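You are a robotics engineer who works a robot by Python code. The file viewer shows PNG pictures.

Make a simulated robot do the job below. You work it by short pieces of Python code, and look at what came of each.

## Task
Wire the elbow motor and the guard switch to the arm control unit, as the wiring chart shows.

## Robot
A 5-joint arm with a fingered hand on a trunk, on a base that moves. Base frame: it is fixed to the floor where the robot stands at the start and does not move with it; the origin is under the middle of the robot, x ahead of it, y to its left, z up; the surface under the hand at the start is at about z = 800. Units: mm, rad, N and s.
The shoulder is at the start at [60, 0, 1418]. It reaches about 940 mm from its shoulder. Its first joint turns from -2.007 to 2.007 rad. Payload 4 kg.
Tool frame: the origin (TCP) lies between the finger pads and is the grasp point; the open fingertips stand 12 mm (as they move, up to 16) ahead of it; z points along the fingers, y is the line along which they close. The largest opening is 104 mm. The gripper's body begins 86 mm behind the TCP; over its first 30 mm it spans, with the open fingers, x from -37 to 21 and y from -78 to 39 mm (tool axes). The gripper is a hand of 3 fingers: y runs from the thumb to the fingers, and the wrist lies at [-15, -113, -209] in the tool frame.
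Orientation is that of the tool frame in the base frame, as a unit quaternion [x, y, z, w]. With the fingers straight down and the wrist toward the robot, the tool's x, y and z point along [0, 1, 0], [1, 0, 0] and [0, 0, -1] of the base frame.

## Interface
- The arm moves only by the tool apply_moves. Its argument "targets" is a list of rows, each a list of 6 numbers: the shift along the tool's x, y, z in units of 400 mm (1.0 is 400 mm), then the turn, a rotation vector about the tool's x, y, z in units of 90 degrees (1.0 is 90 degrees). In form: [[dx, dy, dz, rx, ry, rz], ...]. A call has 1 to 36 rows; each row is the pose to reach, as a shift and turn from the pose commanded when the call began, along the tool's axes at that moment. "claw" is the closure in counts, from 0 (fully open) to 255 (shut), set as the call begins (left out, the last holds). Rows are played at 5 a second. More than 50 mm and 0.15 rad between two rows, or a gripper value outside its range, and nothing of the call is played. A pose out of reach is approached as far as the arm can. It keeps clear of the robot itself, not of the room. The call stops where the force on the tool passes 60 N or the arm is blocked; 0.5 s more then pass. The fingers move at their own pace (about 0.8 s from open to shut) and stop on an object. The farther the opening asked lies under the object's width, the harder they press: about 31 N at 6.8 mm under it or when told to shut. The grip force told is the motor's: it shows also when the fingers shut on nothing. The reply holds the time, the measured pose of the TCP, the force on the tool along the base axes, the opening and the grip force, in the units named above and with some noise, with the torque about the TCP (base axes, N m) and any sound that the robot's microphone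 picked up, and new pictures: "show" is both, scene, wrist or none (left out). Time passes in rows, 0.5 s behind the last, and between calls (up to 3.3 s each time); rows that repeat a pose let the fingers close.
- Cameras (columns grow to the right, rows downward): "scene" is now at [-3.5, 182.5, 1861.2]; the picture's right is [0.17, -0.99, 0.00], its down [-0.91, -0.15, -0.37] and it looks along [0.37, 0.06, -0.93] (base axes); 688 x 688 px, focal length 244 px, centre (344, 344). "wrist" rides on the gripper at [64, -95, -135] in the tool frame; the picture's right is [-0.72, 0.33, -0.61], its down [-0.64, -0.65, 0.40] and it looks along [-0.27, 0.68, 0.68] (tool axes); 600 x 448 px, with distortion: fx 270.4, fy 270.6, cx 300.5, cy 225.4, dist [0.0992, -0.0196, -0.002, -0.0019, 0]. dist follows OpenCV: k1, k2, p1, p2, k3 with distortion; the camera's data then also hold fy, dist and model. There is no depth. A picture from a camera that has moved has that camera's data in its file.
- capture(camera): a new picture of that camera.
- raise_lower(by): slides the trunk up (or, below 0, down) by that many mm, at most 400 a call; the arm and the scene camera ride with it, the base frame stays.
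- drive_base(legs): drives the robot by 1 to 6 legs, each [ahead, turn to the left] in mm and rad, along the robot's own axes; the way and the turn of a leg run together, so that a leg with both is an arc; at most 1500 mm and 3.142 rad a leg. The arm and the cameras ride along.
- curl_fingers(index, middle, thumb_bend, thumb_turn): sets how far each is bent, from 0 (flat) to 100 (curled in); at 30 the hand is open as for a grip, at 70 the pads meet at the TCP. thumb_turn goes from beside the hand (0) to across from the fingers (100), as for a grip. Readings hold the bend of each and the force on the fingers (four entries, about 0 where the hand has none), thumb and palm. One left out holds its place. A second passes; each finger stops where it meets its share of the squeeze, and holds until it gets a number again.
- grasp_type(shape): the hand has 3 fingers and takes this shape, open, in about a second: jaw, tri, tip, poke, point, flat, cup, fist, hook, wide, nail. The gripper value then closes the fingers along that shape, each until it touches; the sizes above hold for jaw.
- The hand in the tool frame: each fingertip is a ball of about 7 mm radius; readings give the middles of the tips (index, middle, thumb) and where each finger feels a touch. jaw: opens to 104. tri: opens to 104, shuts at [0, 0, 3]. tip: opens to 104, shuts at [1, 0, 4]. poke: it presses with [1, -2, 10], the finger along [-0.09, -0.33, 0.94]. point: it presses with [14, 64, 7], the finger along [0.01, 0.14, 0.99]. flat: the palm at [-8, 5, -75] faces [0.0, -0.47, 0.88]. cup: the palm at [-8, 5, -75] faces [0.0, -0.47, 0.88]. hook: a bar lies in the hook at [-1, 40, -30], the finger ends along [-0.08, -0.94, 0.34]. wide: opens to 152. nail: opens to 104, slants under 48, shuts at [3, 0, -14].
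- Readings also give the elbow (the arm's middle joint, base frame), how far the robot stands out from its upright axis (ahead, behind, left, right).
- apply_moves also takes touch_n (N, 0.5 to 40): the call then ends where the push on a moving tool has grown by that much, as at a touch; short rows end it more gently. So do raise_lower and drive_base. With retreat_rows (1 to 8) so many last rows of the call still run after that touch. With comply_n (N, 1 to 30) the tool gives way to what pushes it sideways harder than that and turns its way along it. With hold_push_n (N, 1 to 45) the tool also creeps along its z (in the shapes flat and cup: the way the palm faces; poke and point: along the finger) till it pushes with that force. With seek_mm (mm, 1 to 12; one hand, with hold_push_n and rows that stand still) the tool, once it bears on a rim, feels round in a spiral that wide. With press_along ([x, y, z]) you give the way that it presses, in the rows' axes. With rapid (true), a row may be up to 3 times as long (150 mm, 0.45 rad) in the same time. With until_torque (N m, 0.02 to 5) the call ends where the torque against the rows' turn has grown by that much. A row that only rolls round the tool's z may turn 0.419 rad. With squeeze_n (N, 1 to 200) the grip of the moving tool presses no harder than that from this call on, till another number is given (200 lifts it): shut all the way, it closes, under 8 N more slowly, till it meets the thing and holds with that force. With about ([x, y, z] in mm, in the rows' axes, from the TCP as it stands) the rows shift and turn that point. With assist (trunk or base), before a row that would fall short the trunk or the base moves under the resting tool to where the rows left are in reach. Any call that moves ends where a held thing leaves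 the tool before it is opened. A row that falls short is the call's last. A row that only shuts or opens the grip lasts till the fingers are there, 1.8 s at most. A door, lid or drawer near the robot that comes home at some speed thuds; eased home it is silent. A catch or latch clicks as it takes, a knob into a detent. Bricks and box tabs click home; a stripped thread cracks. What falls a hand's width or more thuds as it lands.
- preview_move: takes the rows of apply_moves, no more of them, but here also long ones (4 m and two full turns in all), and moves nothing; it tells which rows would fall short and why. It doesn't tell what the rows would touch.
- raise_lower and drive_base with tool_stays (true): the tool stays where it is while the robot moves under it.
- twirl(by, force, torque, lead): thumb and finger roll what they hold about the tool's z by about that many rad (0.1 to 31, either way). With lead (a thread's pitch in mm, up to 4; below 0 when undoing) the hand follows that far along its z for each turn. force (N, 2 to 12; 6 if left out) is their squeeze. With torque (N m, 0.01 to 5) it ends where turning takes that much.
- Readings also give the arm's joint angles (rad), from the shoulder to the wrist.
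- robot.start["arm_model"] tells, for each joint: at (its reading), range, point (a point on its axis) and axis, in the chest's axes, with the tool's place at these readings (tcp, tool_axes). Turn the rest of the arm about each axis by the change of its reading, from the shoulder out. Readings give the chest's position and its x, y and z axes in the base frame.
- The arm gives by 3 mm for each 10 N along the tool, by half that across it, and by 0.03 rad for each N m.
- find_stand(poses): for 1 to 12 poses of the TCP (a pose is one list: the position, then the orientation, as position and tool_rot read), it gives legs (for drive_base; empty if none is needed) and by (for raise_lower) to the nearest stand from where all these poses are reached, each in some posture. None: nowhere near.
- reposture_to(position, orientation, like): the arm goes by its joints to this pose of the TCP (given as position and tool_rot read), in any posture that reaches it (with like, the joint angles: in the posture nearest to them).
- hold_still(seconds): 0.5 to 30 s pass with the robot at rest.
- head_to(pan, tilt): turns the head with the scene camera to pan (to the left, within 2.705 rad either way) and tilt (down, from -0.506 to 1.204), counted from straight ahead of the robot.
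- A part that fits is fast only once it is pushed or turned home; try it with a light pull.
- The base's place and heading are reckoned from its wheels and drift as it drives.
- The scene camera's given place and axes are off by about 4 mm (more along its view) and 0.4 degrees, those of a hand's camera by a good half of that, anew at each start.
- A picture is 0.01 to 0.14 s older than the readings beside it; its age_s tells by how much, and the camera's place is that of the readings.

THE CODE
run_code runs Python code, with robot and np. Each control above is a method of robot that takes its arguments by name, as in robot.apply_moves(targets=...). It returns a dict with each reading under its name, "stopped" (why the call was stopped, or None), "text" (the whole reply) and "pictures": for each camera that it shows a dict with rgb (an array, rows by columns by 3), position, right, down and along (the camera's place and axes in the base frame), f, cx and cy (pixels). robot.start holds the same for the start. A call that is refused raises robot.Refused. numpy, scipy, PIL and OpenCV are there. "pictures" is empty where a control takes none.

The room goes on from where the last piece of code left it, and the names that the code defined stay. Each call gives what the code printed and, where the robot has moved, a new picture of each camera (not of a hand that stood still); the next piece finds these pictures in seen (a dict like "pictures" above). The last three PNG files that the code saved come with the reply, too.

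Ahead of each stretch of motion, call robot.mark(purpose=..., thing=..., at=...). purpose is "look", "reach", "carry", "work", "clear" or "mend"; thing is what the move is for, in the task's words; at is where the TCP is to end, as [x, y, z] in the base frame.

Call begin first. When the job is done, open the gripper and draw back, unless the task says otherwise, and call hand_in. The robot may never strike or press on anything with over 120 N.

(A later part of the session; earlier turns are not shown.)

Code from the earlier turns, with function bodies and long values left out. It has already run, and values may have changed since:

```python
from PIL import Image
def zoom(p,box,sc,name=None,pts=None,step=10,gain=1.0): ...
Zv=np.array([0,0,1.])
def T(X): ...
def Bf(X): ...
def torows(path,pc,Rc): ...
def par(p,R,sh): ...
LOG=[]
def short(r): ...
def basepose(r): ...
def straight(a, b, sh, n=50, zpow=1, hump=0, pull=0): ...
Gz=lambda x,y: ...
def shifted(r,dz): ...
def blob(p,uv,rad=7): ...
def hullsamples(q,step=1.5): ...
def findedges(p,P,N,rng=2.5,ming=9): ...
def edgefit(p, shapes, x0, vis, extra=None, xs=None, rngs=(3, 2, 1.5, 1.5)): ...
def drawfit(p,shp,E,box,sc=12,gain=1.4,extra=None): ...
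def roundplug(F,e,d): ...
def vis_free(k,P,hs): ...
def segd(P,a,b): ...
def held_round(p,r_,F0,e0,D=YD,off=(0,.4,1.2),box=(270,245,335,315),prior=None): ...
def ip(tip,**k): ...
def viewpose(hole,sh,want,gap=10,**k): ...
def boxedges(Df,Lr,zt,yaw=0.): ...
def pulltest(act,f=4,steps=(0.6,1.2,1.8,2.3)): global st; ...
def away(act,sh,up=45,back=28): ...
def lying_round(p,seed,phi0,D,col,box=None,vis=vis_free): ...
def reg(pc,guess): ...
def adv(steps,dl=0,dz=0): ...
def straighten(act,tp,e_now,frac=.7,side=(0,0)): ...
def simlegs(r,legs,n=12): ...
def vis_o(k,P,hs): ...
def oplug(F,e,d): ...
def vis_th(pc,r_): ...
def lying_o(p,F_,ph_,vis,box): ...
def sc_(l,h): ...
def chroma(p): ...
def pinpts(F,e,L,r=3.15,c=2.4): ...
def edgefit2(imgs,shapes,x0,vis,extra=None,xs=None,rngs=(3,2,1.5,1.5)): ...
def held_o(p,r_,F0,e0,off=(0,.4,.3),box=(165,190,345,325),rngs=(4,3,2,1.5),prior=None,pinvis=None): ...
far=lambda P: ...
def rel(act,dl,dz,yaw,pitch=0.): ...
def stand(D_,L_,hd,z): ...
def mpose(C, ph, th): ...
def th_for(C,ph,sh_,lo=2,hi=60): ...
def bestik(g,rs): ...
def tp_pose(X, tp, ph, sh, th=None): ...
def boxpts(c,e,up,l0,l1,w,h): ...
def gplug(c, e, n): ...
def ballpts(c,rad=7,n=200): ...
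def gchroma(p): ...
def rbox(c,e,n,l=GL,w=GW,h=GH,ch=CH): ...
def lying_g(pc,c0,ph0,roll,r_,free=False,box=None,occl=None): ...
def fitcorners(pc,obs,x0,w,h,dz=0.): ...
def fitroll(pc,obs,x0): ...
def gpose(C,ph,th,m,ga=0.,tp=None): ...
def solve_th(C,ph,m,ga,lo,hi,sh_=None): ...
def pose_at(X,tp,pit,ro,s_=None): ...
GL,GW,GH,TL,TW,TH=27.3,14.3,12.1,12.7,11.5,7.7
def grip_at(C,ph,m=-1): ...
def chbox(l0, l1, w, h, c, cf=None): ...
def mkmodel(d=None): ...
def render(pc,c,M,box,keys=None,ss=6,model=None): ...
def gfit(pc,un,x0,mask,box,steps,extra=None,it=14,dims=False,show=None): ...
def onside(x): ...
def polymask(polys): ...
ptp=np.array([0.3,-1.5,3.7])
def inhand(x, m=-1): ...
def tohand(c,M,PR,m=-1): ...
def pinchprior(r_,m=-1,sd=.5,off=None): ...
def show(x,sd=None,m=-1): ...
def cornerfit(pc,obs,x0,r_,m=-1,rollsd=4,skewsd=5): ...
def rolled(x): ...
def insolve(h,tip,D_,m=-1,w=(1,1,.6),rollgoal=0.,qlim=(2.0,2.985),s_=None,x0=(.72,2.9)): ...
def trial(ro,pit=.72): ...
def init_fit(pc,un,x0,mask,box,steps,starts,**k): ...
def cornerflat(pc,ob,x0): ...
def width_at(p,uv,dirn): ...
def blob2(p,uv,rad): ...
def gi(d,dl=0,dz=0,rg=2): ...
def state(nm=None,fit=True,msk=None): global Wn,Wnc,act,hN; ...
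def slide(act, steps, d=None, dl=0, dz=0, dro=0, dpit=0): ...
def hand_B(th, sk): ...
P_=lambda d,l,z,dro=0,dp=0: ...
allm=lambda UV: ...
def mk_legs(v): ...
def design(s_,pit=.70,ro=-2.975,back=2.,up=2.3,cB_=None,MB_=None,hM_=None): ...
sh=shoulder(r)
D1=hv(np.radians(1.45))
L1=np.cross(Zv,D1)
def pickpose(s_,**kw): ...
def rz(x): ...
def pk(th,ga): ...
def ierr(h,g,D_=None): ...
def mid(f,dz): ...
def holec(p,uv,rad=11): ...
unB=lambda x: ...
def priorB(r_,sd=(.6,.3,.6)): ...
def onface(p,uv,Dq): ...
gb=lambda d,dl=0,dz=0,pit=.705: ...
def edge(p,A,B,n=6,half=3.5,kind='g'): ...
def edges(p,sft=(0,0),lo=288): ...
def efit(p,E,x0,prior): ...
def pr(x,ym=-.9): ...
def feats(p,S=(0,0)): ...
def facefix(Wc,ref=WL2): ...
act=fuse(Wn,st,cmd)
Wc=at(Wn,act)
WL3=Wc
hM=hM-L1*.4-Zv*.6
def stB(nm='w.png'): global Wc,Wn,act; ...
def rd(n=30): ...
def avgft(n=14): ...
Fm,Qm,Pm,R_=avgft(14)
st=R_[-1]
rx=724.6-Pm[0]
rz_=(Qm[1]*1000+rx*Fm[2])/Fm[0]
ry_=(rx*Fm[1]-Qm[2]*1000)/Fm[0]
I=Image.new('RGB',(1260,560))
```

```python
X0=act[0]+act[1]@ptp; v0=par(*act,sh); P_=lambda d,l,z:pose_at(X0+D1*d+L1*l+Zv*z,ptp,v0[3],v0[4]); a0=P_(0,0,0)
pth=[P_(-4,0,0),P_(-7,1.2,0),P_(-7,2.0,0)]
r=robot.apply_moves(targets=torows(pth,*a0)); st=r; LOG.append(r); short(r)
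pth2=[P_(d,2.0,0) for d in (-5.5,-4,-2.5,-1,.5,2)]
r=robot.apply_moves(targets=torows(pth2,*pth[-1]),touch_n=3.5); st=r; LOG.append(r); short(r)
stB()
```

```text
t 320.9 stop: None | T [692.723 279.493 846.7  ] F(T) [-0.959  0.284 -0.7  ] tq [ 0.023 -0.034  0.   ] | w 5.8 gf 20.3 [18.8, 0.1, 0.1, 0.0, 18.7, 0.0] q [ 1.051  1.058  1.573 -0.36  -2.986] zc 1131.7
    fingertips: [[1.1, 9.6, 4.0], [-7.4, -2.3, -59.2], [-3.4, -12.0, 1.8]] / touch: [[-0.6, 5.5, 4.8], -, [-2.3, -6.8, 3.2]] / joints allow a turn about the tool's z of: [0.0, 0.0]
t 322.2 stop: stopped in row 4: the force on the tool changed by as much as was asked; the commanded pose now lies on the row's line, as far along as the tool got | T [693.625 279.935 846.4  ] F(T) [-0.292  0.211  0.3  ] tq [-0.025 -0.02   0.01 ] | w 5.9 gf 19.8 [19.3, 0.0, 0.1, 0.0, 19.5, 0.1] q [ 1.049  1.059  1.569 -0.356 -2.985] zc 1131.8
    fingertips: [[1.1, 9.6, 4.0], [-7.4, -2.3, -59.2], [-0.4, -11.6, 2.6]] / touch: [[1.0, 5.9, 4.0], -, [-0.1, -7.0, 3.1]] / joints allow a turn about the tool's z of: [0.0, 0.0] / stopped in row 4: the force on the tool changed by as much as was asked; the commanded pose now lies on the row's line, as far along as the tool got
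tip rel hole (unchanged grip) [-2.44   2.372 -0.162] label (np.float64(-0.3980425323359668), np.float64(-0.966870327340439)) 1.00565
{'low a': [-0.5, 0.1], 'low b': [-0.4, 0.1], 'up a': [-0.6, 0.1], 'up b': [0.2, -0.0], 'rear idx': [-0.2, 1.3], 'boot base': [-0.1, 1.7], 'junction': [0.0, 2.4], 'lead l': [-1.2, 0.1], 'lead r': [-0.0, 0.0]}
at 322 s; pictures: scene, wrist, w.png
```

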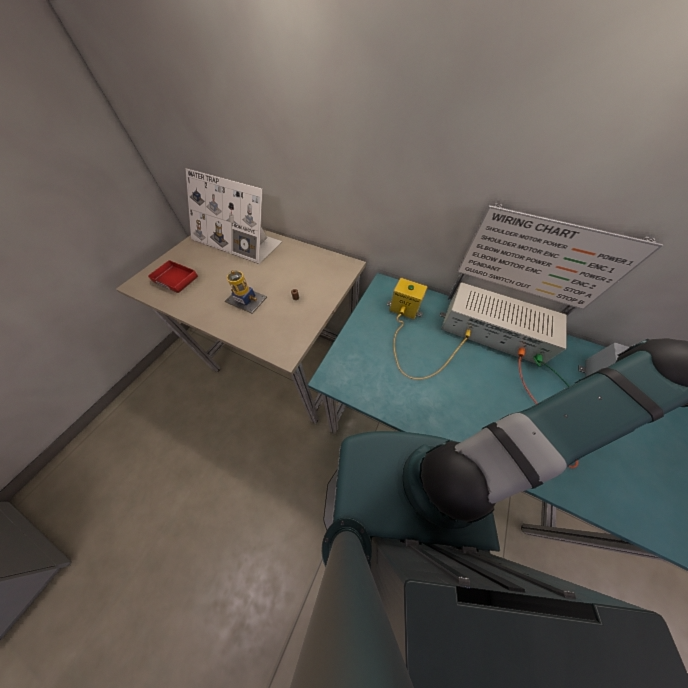

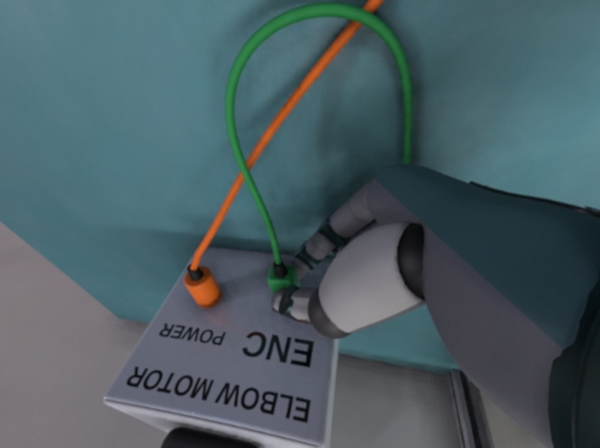

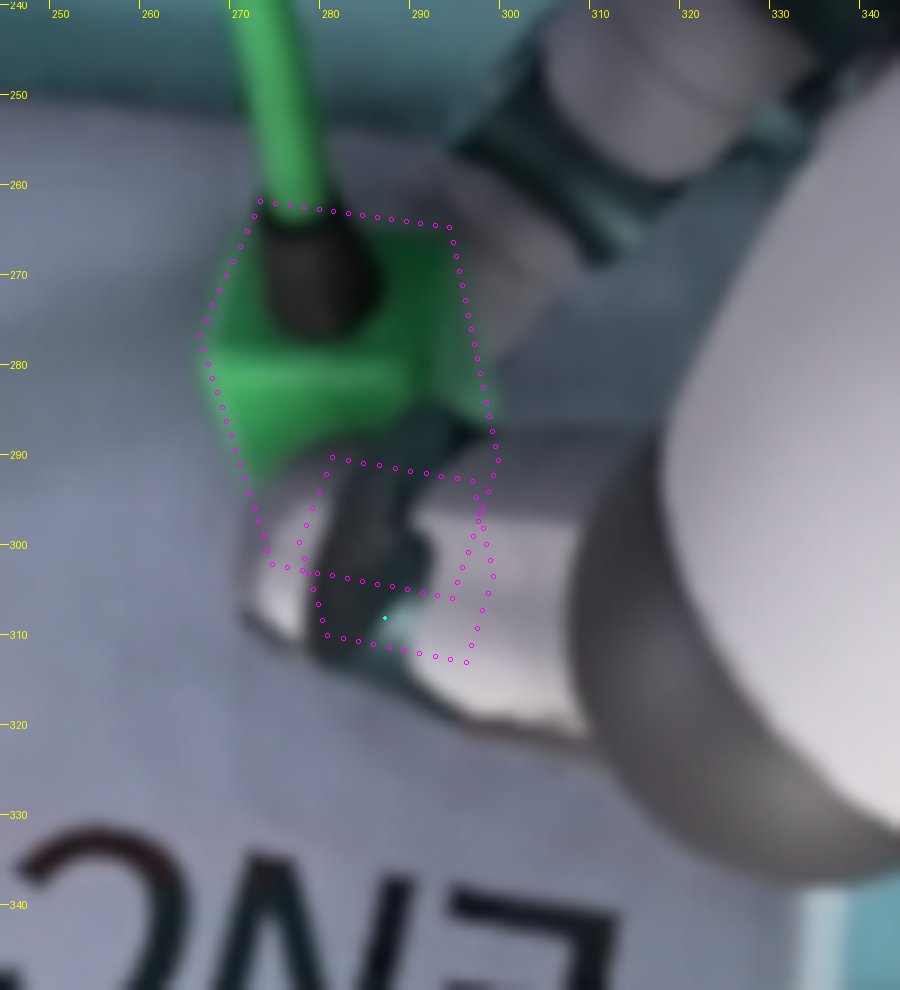

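```python
F0,Q0,P0,R_=avgft(12); st=R_[-1]; print([x['fingertips'][2] for x in R_[::3]],st['fingertips'])
Fd,Qd=Fm-F0,Qm-Q0
rz_=(Qd[1]*1000+rx*Fd[2])/Fd[0]; ry_=(rx*Fd[1]-Qd[2]*1000)/Fd[0]
print('contact rel hole: L %.1f z %.1f'%(Pm[1]+ry_-T(hM)[1],Pm[2]+rz_-T(hM)[2]))
stB(); WL6=Wc
I=Image.new('RGB',(1260,560))
for i,W_ in enumerate((WL3,Wc)): I.paste(zoom(W_,(255,248,318,304),10,gain=1.5),(630*i,0))
I.save('a.png')
```

```text
F [-0.197 -0.019 -0.166] [0.352 0.182 0.275] tq [ 0.004 -0.002 -0.003] [0.018 0.018 0.015] P [694.053 280.984 847.233] [0.118 0.278 0.287]
[[-0.4, -11.6, 2.6], [0.4, -12.7, 2.7], [0.4, -12.7, 2.7], [0.5, -12.0, 2.9]] [[1.1, 9.6, 4.0], [-7.4, -2.3, -59.2], [0.5, -12.0, 2.9]]
contact rel hole: L -6.6 z -2.4
tip rel hole (unchanged grip) [-1.822  2.941  0.652] label (np.float64(0.352385064214468), np.float64(-0.6292242308612913)) 1.0037
{'low a': [-0.3, 0.1], 'low b': [-0.4, 0.1], 'up a': [-0.2, 0.0], 'up b': [-0.1, 0.0], 'rear idx': [-0.0, 0.1], 'boot base': [-0.0, 0.1], 'junction': [0.0, -0.4], 'lead l': [-0.2, 0.0], 'lead r': [0.6, -0.0]}
at 328 s; pictures: scene, wrist, w.png, a.png
```

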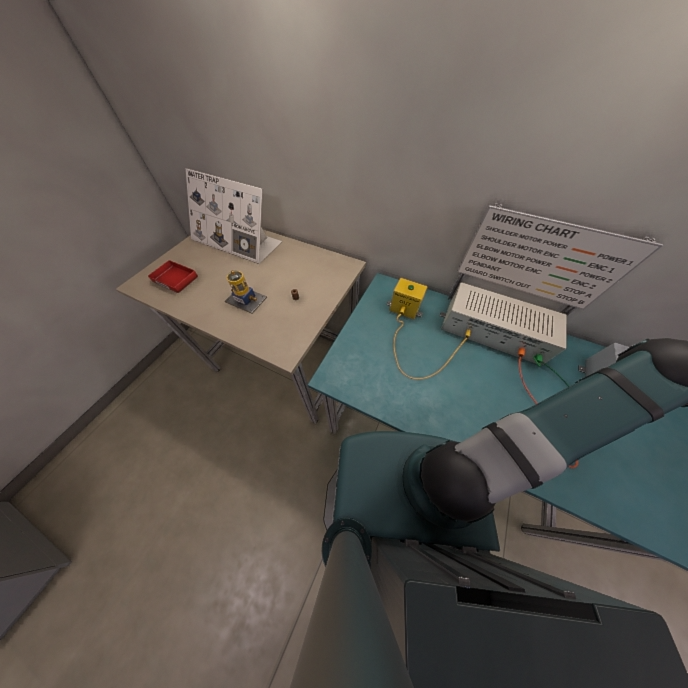

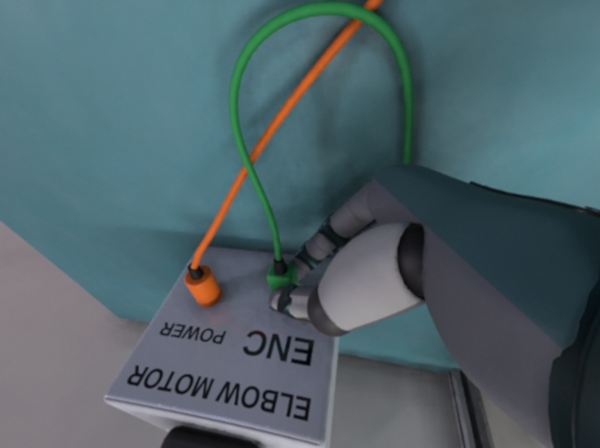

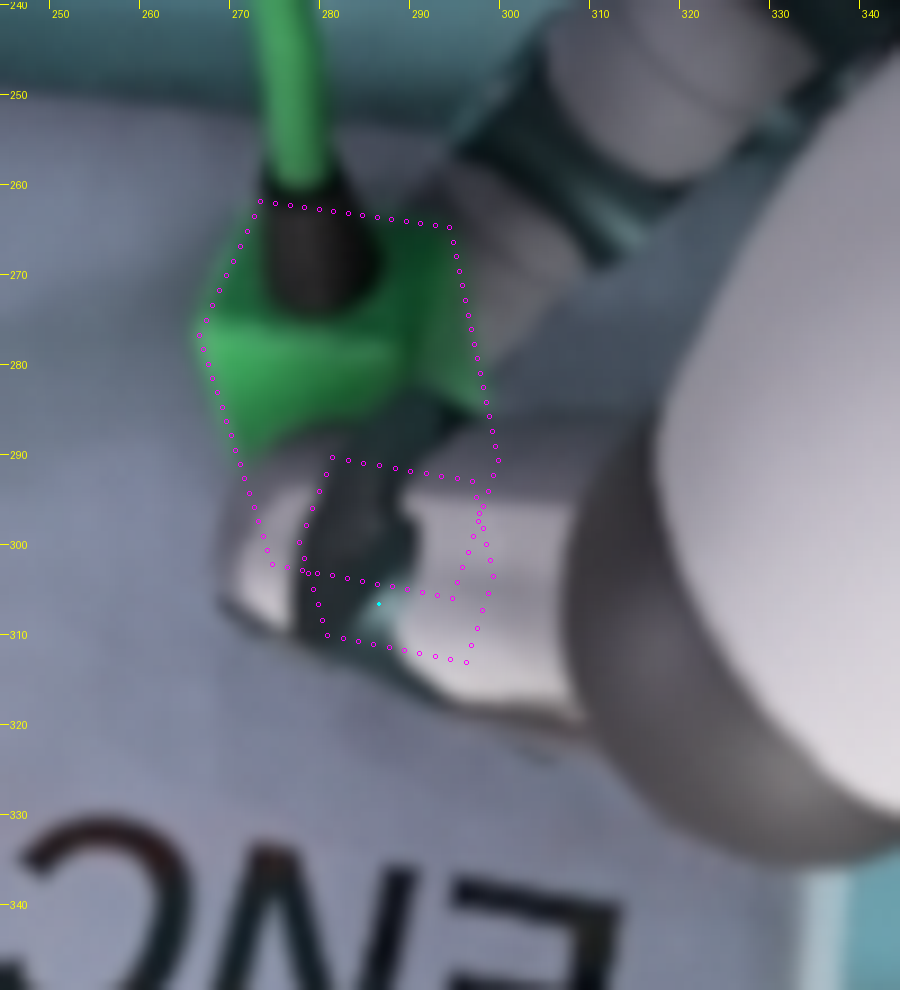

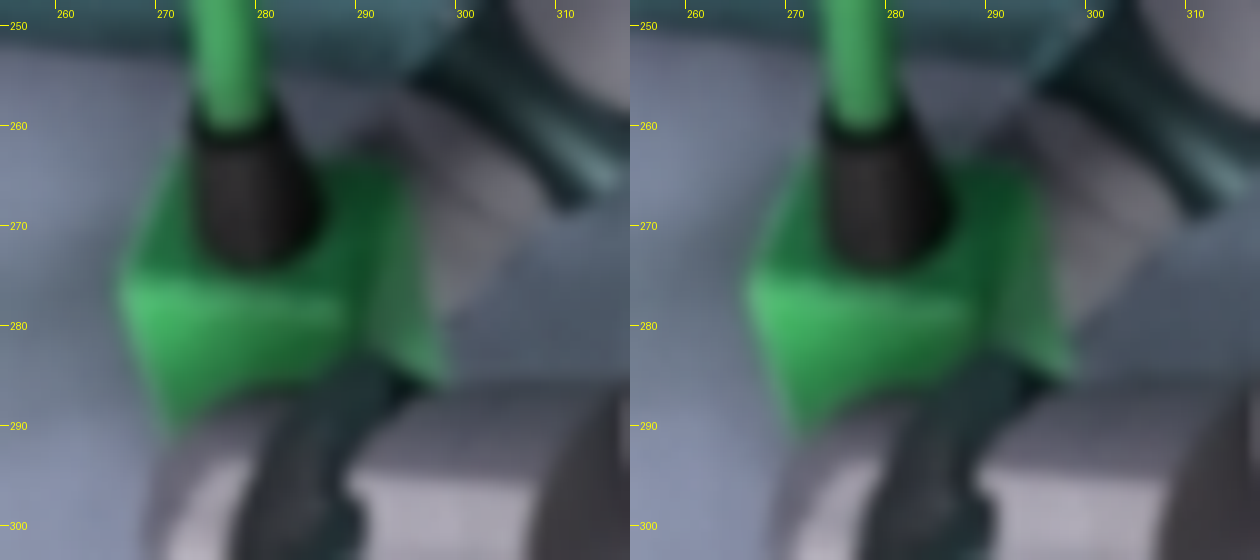

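```python
X0=act[0]+act[1]@ptp; v0=par(*act,sh); a0=P_(0,0,0)
pth2=[P_(-.6,-.6,-.5)]+[P_(d,-.6,-.5) for d in (.6,1.8,3,4.5,6,7.5)]
r=robot.apply_moves(targets=torows(pth2,*a0),touch_n=3.5); st=r; LOG.append(r); short(r)
stB()
```

```text
t 329.9 stop: stopped in row 5: the force on the tool changed by as much as was asked; the commanded pose now lies on the row's line, as far along as the tool got | T [696.138 278.629 848.   ] F(T) [-0.517 -0.619  1.7  ] tq [-0.008 -0.035  0.02 ] | w 5.2 gf 20.0 [18.6, 0.2, 0.0, 0.0, 20.1, 0.1] q [ 1.047  1.061  1.56  -0.353 -2.983] zc 1131.8
    fingertips: [[1.1, 9.6, 4.0], [-7.4, -2.3, -59.2], [1.0, -12.4, 3.0]] / touch: [[1.2, 6.3, 4.2], -, [1.3, -7.3, 3.7]] / joints allow a turn about the tool's z of: [0.0, 0.0] / stopped in row 5: the force on the tool changed by as much as was asked; the commanded pose now lies on the row's line, as far along as the tool got
tip rel hole (unchanged grip) [0.25  1.736 1.638] label (np.float64(0.06255571730434895), np.float64(0.4888102527242154)) 1.0016999
{'low a': [-0.3, 0.1], 'low b': [-0.5, 0.2], 'up a': [-0.2, 0.0], 'up b': [-0.3, 0.1], 'rear idx': [0.0, -0.2], 'boot base': [0.0, -0.7], 'junction': [0.0, -1.1], 'lead l': [0.2, -0.0], 'lead r': [0.8, -0.0]}
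at 330 s; pictures: scene, wrist, w.png
```

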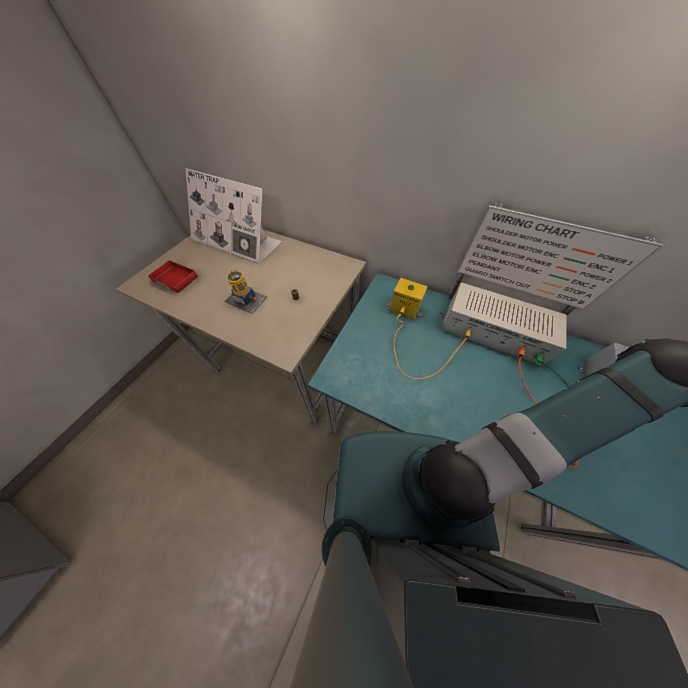

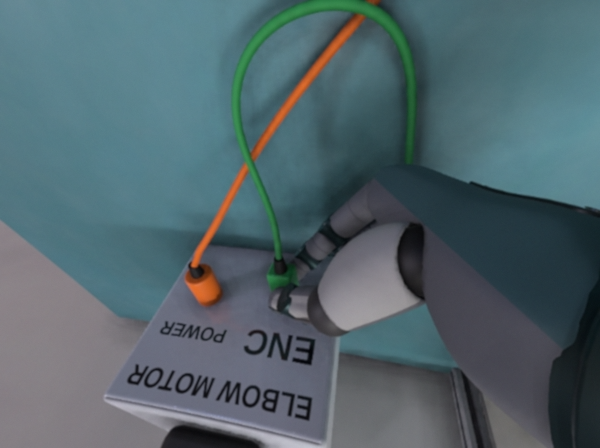

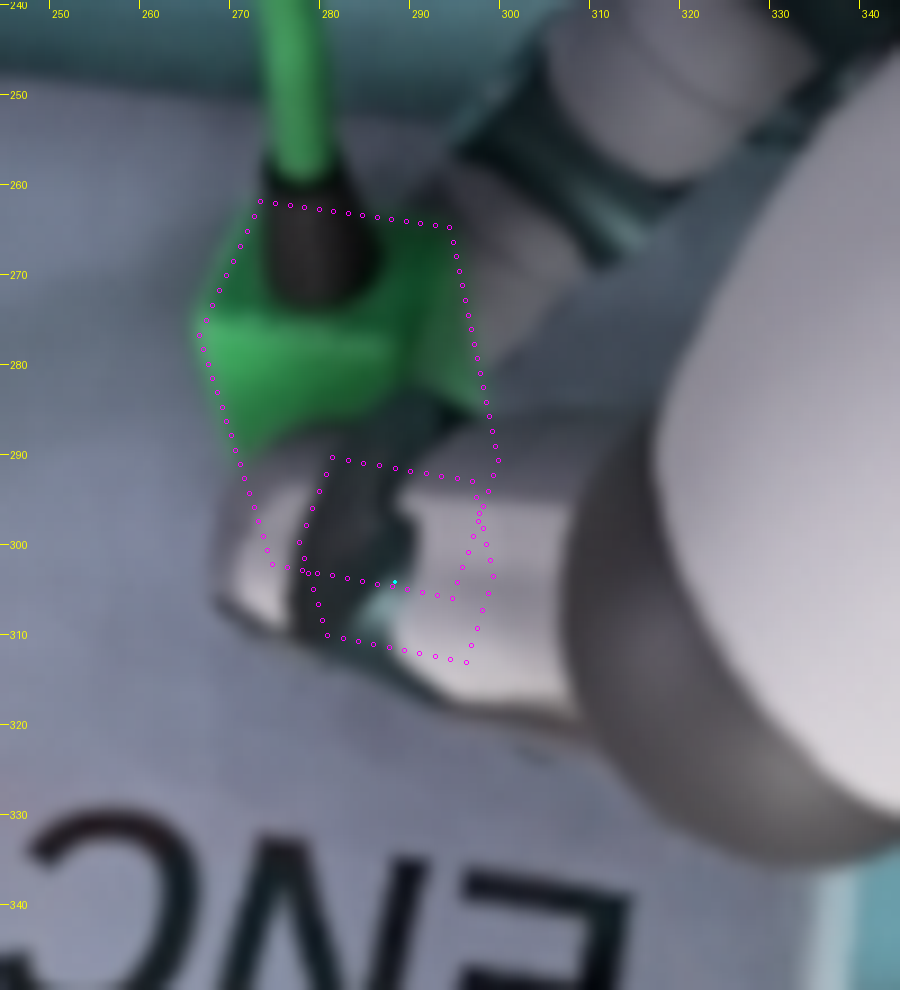

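```python
X0=act[0]+act[1]@ptp; v0=par(*act,sh); a0=P_(0,0,0)
pth2=[P_(.8,0,.7),P_(2.2,0,1.1)]+[P_(d,0,1.2) for d in (3.6,5,6.5,8)]
r=robot.apply_moves(targets=torows(pth2,*a0),touch_n=6); st=r; LOG.append(r); short(r)
stB()
```

```text
t 331.4 stop: stopped in row 5: the force on the tool changed by as much as was asked; the commanded pose now lies on the row's line, as far along as the tool got | T [696.199 279.612 848.1  ] F(T) [-2.143 -0.263  0.7  ] tq [-0.033 -0.055 -0.03 ] | w 5.4 gf 20.5 [18.7, 0.0, 0.0, 0.0, 20.3, 0.0] q [ 1.047  1.061  1.56  -0.346 -2.993] zc 1131.8
    fingertips: [[1.1, 9.6, 4.0], [-7.4, -2.3, -59.2], [1.0, -12.4, 3.0]] / touch: [[1.0, 6.1, 4.8], -, [0.7, -6.7, 3.2]] / joints allow a turn about the tool's z of: [0.0, 0.0] / stopped in row 5: the force on the tool changed by as much as was asked; the commanded pose now lies on the row's line, as far along as the tool got
tip rel hole (unchanged grip) [0.258 2.481 1.286] label (np.float64(-0.1370537042617798), np.float64(-0.2759573418647051)) 1.00545
{'low a': [-0.1, 0.0], 'low b': [-0.6, 0.2], 'up a': [0.0, -0.0], 'up b': [-0.5, 0.1], 'rear idx': [0.0, -0.4], 'boot base': [0.1, -0.9], 'junction': [0.0, -1.4], 'lead l': [1.0, -0.1], 'lead r': [1.7, -0.0]}
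at 331 s; pictures: scene, wrist, w.png
```

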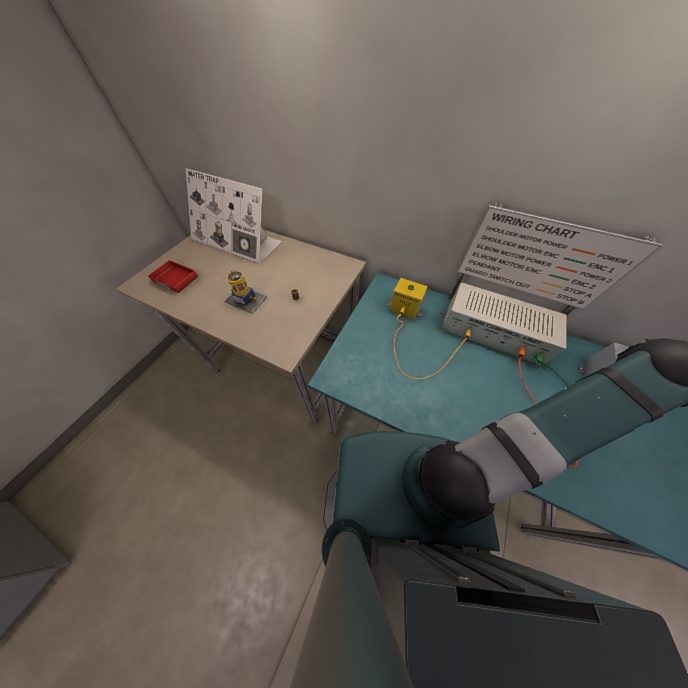

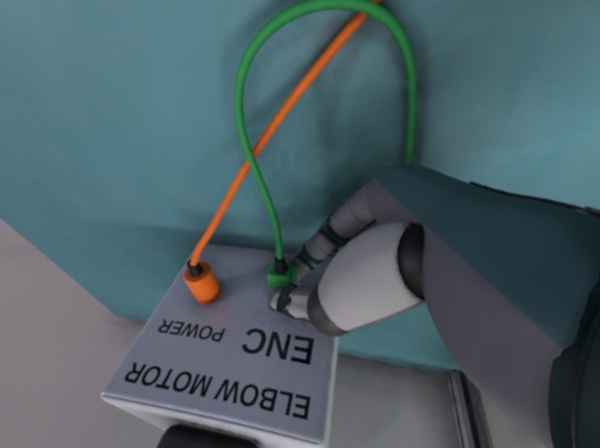

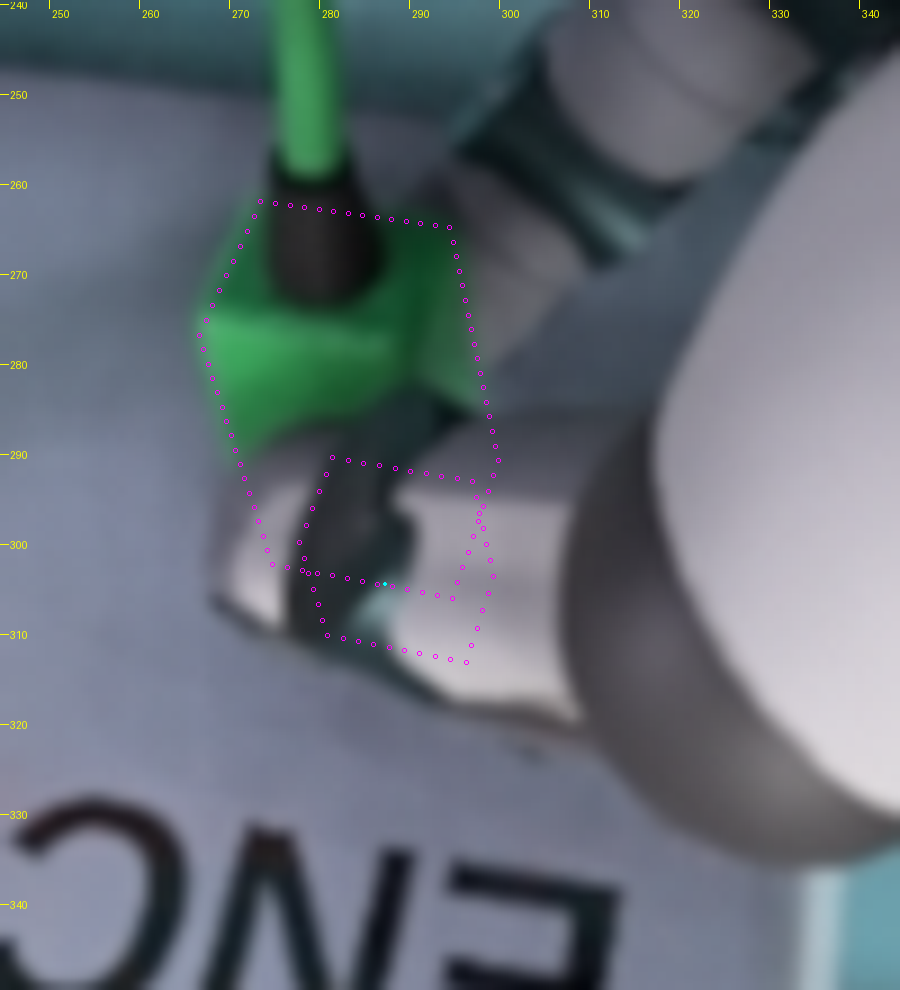

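```python
X0=act[0]+act[1]@ptp; v0=par(*act,sh); a0=P_(0,0,0)
r=robot.apply_moves(targets=torows([P_(1.3,0,.2),P_(2.6,0,.4),P_(2.6,0,.4)],*a0)); st=r; LOG.append(r); short(r)
def contact(n=12):
    global st
    Fm,Qm,Pm,R_=avgft(n); st=R_[-1]; Fd,Qd=Fm-F0*.7,Qm-Q0*.5; rx=726.0-Pm[0]
    rz_=(Qd[1]*1000+rx*Fd[2])/Fd[0]; ry_=(rx*Fd[1]-Qd[2]*1000)/Fd[0]
    print('contact rel hole: L %.1f z %.1f'%(Pm[1]+ry_-T(hM)[1],Pm[2]+rz_-T(hM)[2]),'tq_D expected %.3f'%((ry_*Fd[2]-rz_*Fd[1])/1000),st['fingertips'])
if T(r['ft_force'])[0]<-3: contact()
stB()
```

```text
t 332.1 stop: None | T [696.638 281.589 848.   ] F(T) [-7.58   1.449  1.8  ] tq [-0.04  -0.036 -0.03 ] | w 5.5 gf 19.7 [19.2, 0.1, 0.1, 0.0, 21.5, 0.0] q [ 1.045  1.063  1.555 -0.342 -2.991] zc 1131.8
    fingertips: [[1.1, 9.6, 4.0], [-7.4, -2.3, -59.2], [1.0, -12.4, 3.0]] / touch: [[1.5, 6.2, 4.2], -, [0.9, -6.0, 2.8]] / joints allow a turn about the tool's z of: [0.0, 0.0]
F [-7.058  0.861  1.857] [0.164 0.202 0.195] tq [-0.037 -0.047 -0.042] [0.019 0.02  0.016] P [696.805 281.616 848.1  ] [0.105 0.011 0.   ]
contact rel hole: L -2.7 z -2.2 tq_D expected -0.017 [[1.1, 9.6, 4.0], [-7.4, -2.3, -59.2], [0.0, -12.0, 2.7]]
tip rel hole (unchanged grip) [1.692 3.749 1.052] label (np.float64(0.864802036434412), np.float64(-0.3494449409656227)) 1.0026
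{'low a': [0.7, -0.2], 'low b': [0.2, -0.1], 'up a': [0.9, -0.2], 'up b': [-0.1, 0.0], 'rear idx': [0.1, -0.8], 'boot base': [0.1, -1.1], 'junction': [0.0, -0.8], 'lead l': [1.8, -0.2], 'lead r': [-1.7, 0.0]}
at 338 s; pictures: scene, wrist, w.png
```

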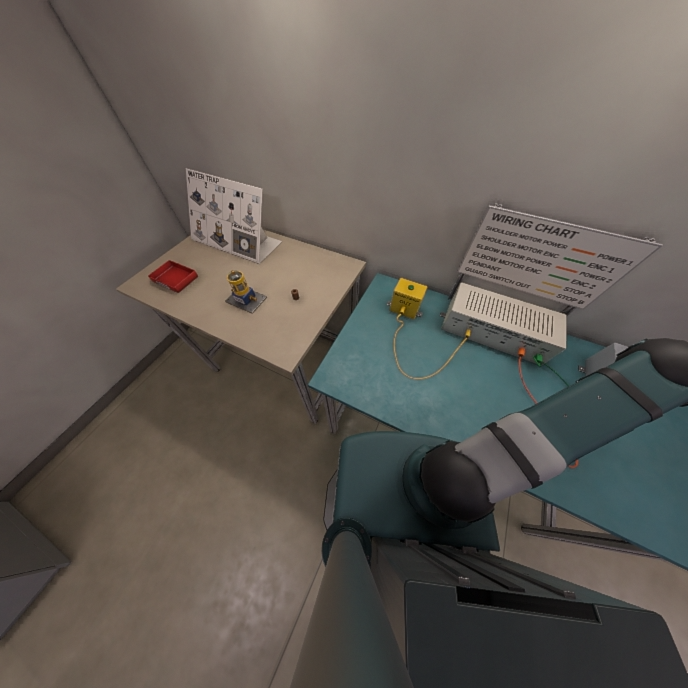

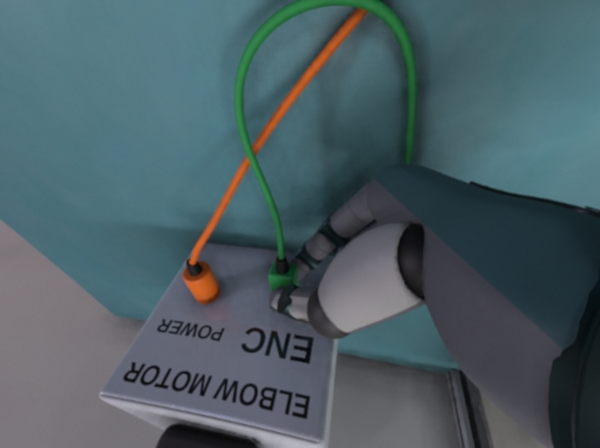

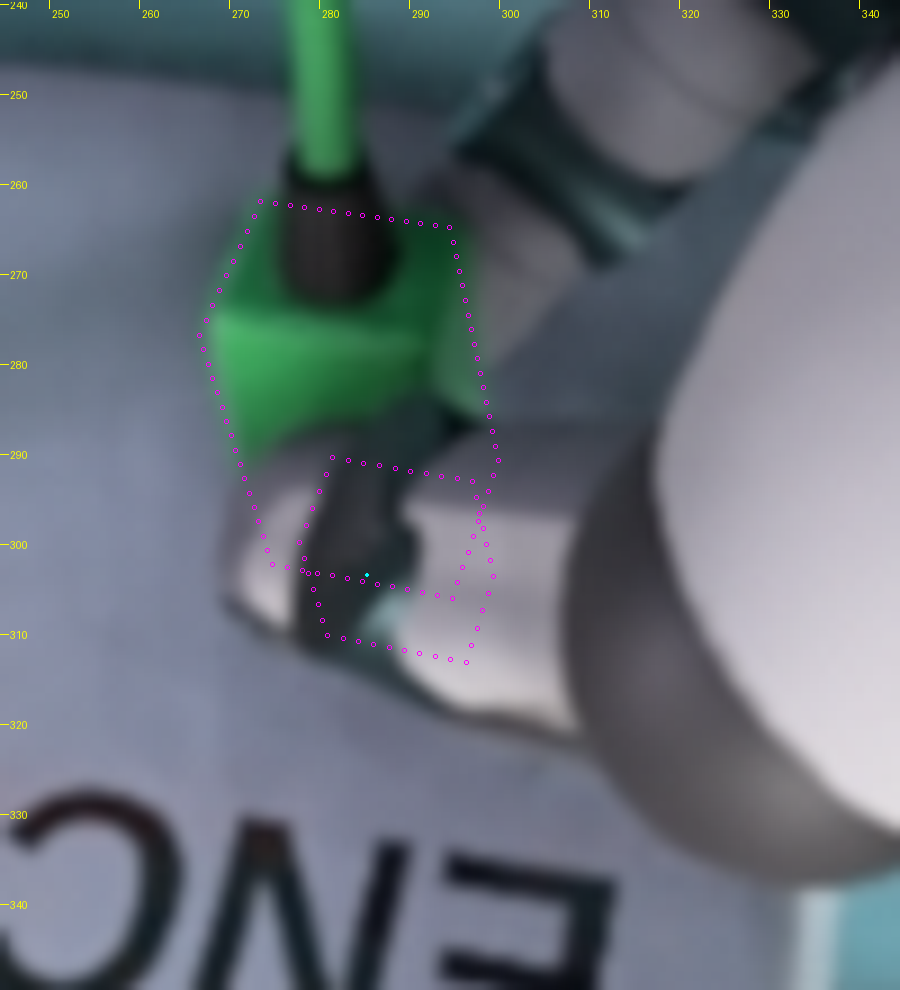

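```python
X0=act[0]+act[1]@ptp; v0=par(*act,sh); a0=P_(0,0,0)
pth2=[P_(-1.5,0,1),P_(-2.0,-.3,2.1),P_(-1.8,-.6,2.5),P_(-.8,-.6,2.5),P_(.6,-.6,2.5),P_(.6,-.6,2.5),P_(.6,-.6,2.5)]
r=robot.apply_moves(targets=torows(pth2,*a0)); st=r; LOG.append(r); short(r); print('mean F (T)',T(r['mean force']))
stB()
```

```text
t 339.7 stop: None | T [700.621 278.91  850.6  ] F(T) [-2.517 -0.403 -0.3  ] tq [ 0.015  0.016 -0.02 ] | w 6.5 gf 20.2 [20.1, 0.0, 0.0, 0.0, 20.4, 0.0] q [ 1.045  1.063  1.545 -0.332 -2.991] zc 1131.8
    mean force: [-2.94, 0.79, -0.33] / fingertips: [[1.1, 9.6, 4.0], [-7.4, -2.3, -59.2], [-1.2, -12.2, 2.1]] / touch: [[-0.1, 6.4, 4.2], -, [-1.3, -6.9, 3.0]] / joints allow a turn about the tool's z of: [0.0, 0.0]
mean F (T) [-3.031 -0.284 -0.33 ]
tip rel hole (unchanged grip) [4.496 1.369 2.877] label (np.float64(-0.02406305857002735), np.float64(-0.02592531722038984)) 1.003
{'low a': [0.5, -0.1], 'low b': [0.4, -0.1], 'up a': [0.5, -0.1], 'up b': [0.7, -0.1], 'rear idx': [-0.0, 0.2], 'boot base': [-0.1, 1.0], 'junction': [0.0, 1.1], 'lead l': [0.7, -0.1], 'lead r': [1.8, -0.0]}
at 340 s; pictures: scene, wrist, w.png
```

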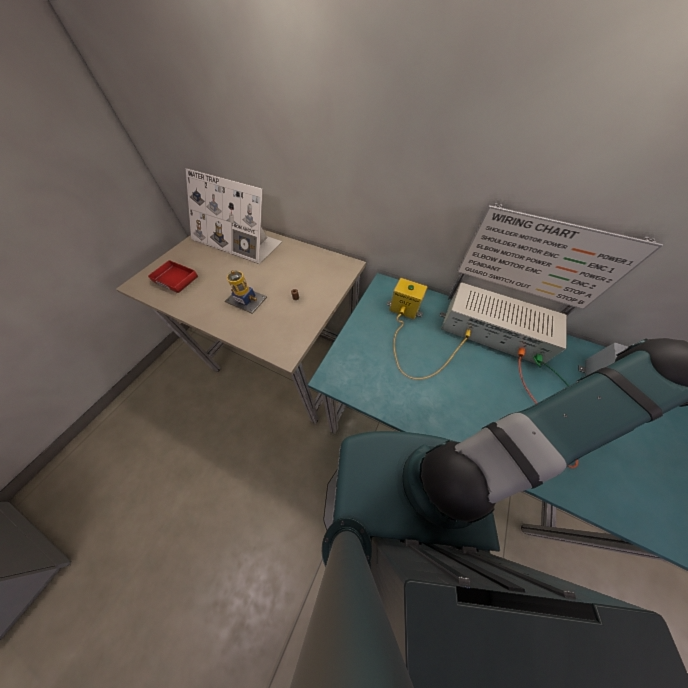

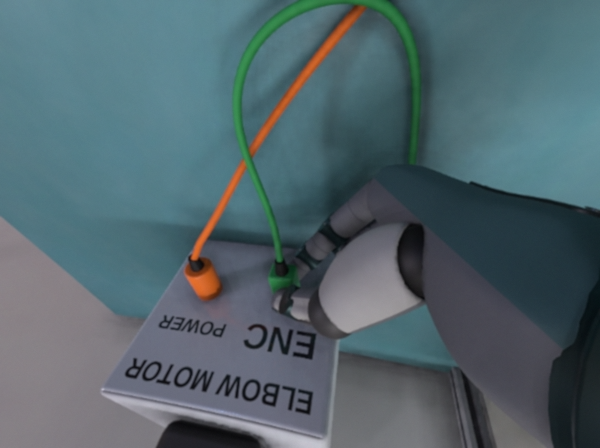

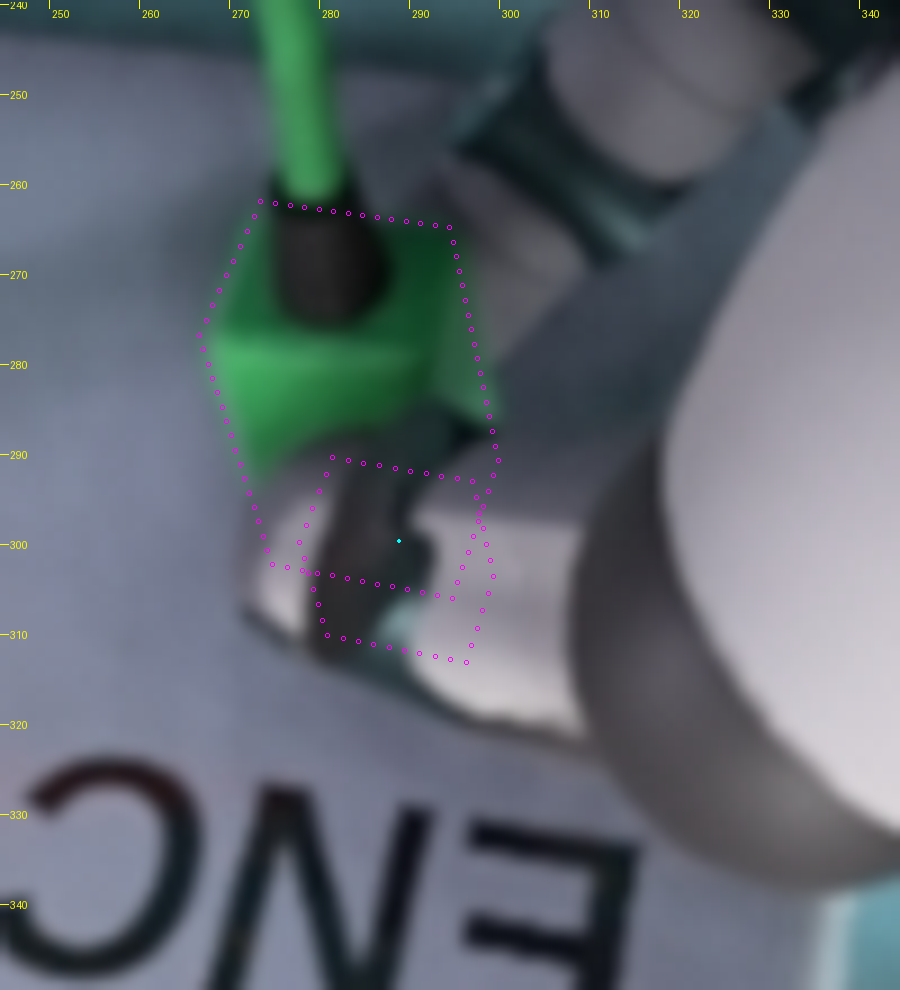

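```python
X0=act[0]+act[1]@ptp; v0=par(*act,sh); a0=P_(0,0,0)
pth2=[P_(d,-.08*d,.2*d) for d in (1.5,3,4.5,6,7.5,9,10.5,12,13,13,13)]
r=robot.apply_moves(targets=torows(pth2,*a0),squeeze_n=28); st=r; LOG.append(r); short(r); print('mean F (T)',T(r.get('mean force',r['ft_force'])))
stB()
```

```text
t 342.0 stop: None | T [708.161 279.58  850.8  ] F(T) [-10.767   0.263  -3.1  ] tq [ 0.001  0.054 -0.01 ] | w 5.6 gf 27.9 [31.3, 0.0, 0.0, 0.0, 28.1, 0.1] q [ 1.037  1.07   1.518 -0.307 -2.993] zc 1131.7
    mean force: [-10.19, 4.34, -2.9] / fingertips: [[0.9, 10.0, 4.1], [-7.4, -2.3, -59.2], [0.2, -11.5, 2.4]] / touch: [[0.6, 6.2, 4.4], -, [0.1, -6.6, 2.6]] / joints allow a turn about the tool's z of: [0.0, 0.0] / heard: snap
mean F (T) [-11.064   0.516  -2.9  ]
tip rel hole (unchanged grip) [12.547  2.361  3.773] label (np.float64(-0.11303154304623604), np.float64(0.257774075306952)) 1.0014
{'low a': [1.2, -0.3], 'low b': [0.8, -0.3], 'up a': [0.8, -0.2], 'up b': [0.8, -0.2], 'rear idx': [0.2, -1.3], 'boot base': [0.0, -0.6], 'junction': [0.0, -0.8], 'lead l': [1.4, -0.1], 'lead r': [2.2, -0.1]}
at 342 s; pictures: scene, wrist, w.png
```

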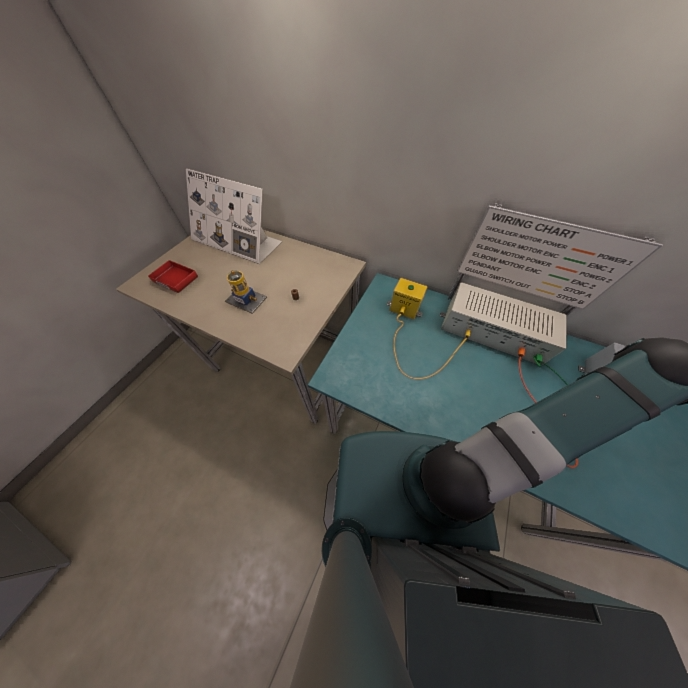

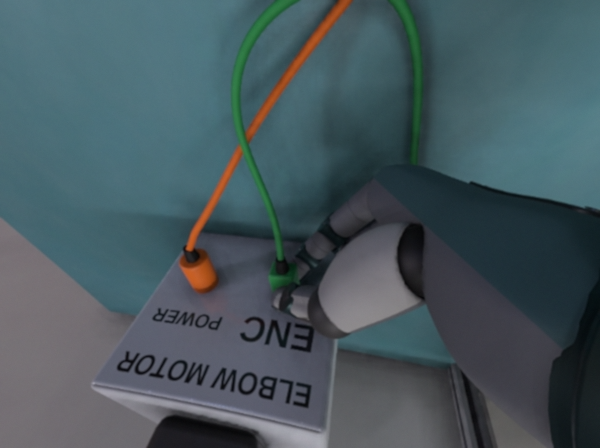

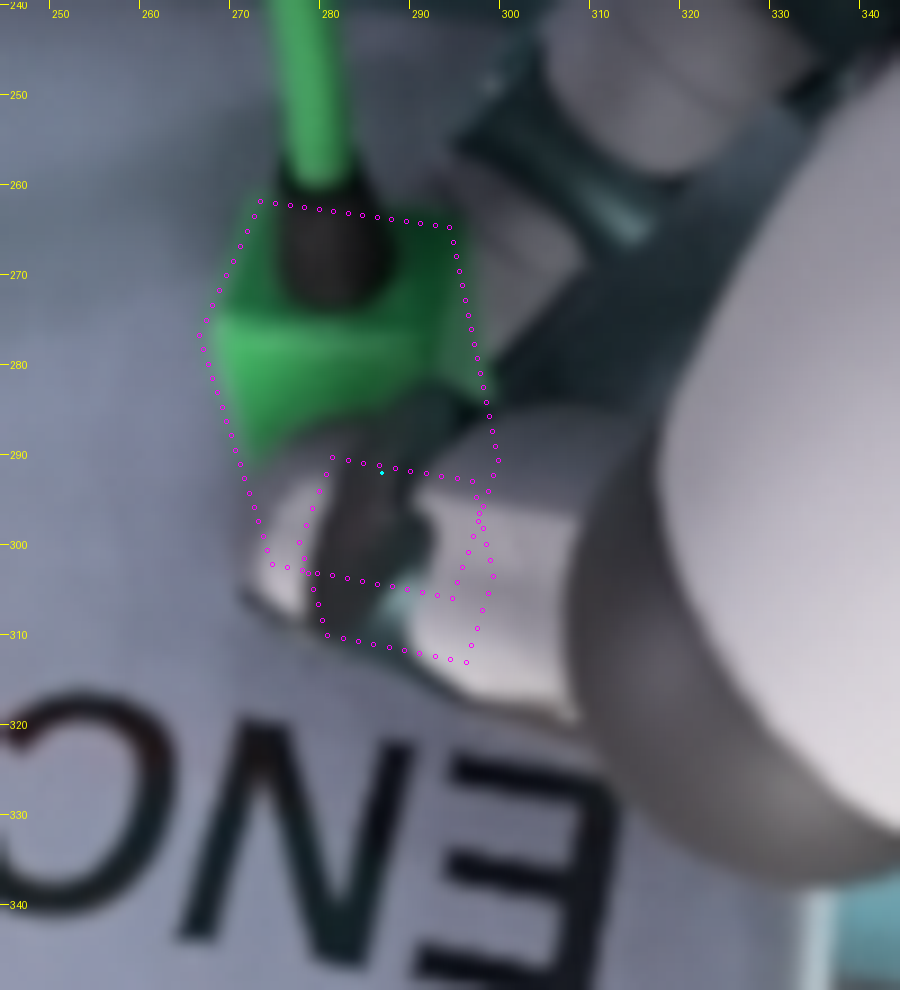

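```python
X0=act[0]+act[1]@ptp; v0=par(*act,sh); a0=P_(0,0,0); Xin=act[0].copy()
pth2=[P_(d,0,max(-2,d*.4)) for d in (-2.5,-5,-7.5,-9,-9,-9,-9)]
robot.mark(purpose='work',thing='green plug in elbow motor ENC (light pull)',at=[float(x) for x in pth2[-1][0]])
r=robot.apply_moves(targets=torows(pth2,*a0)); st=r; LOG.append(r); short(r); print('mean F (T)',T(r.get('mean force',r['ft_force'])))
stB()
```

```text
t 343.6 stop: None | T [706.04  278.684 850.9  ] F(T) [ 4.229  1.253 -2.4  ] tq [-0.01   0.028 -0.01 ] | w 5.0 gf 28.2 [27.8, 0.0, 0.0, 0.1, 25.5, 0.0] q [ 1.042  1.066  1.527 -0.318 -2.991] zc 1130.9
    mean force: [5.34, 1.26, -2.19] / fingertips: [[0.9, 10.0, 4.1], [-7.4, -2.3, -59.2], [-1.6, -10.5, 1.4]] / touch: [[0.0, 5.6, 3.4], -, [-0.6, -6.6, 3.6]] / joints allow a turn about the tool's z of: [0.0, 0.0]
mean F (T) [ 4.566  3.042 -2.19 ]
tip rel hole (unchanged grip) [10.479  0.754  3.374] label (np.float64(-0.3654835641384125), np.float64(-0.24590387782081963)) 1.0037999
{'low a': [1.2, -0.4], 'low b': [1.2, -0.4], 'up a': [1.0, -0.2], 'up b': [1.6, -0.3], 'rear idx': [0.0, -0.0], 'boot base': [-0.0, 0.8], 'junction': [0.0, 0.8], 'lead l': [0.9, -0.1], 'lead r': [1.9, -0.0]}
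at 344 s; pictures: scene, wrist, w.png
```

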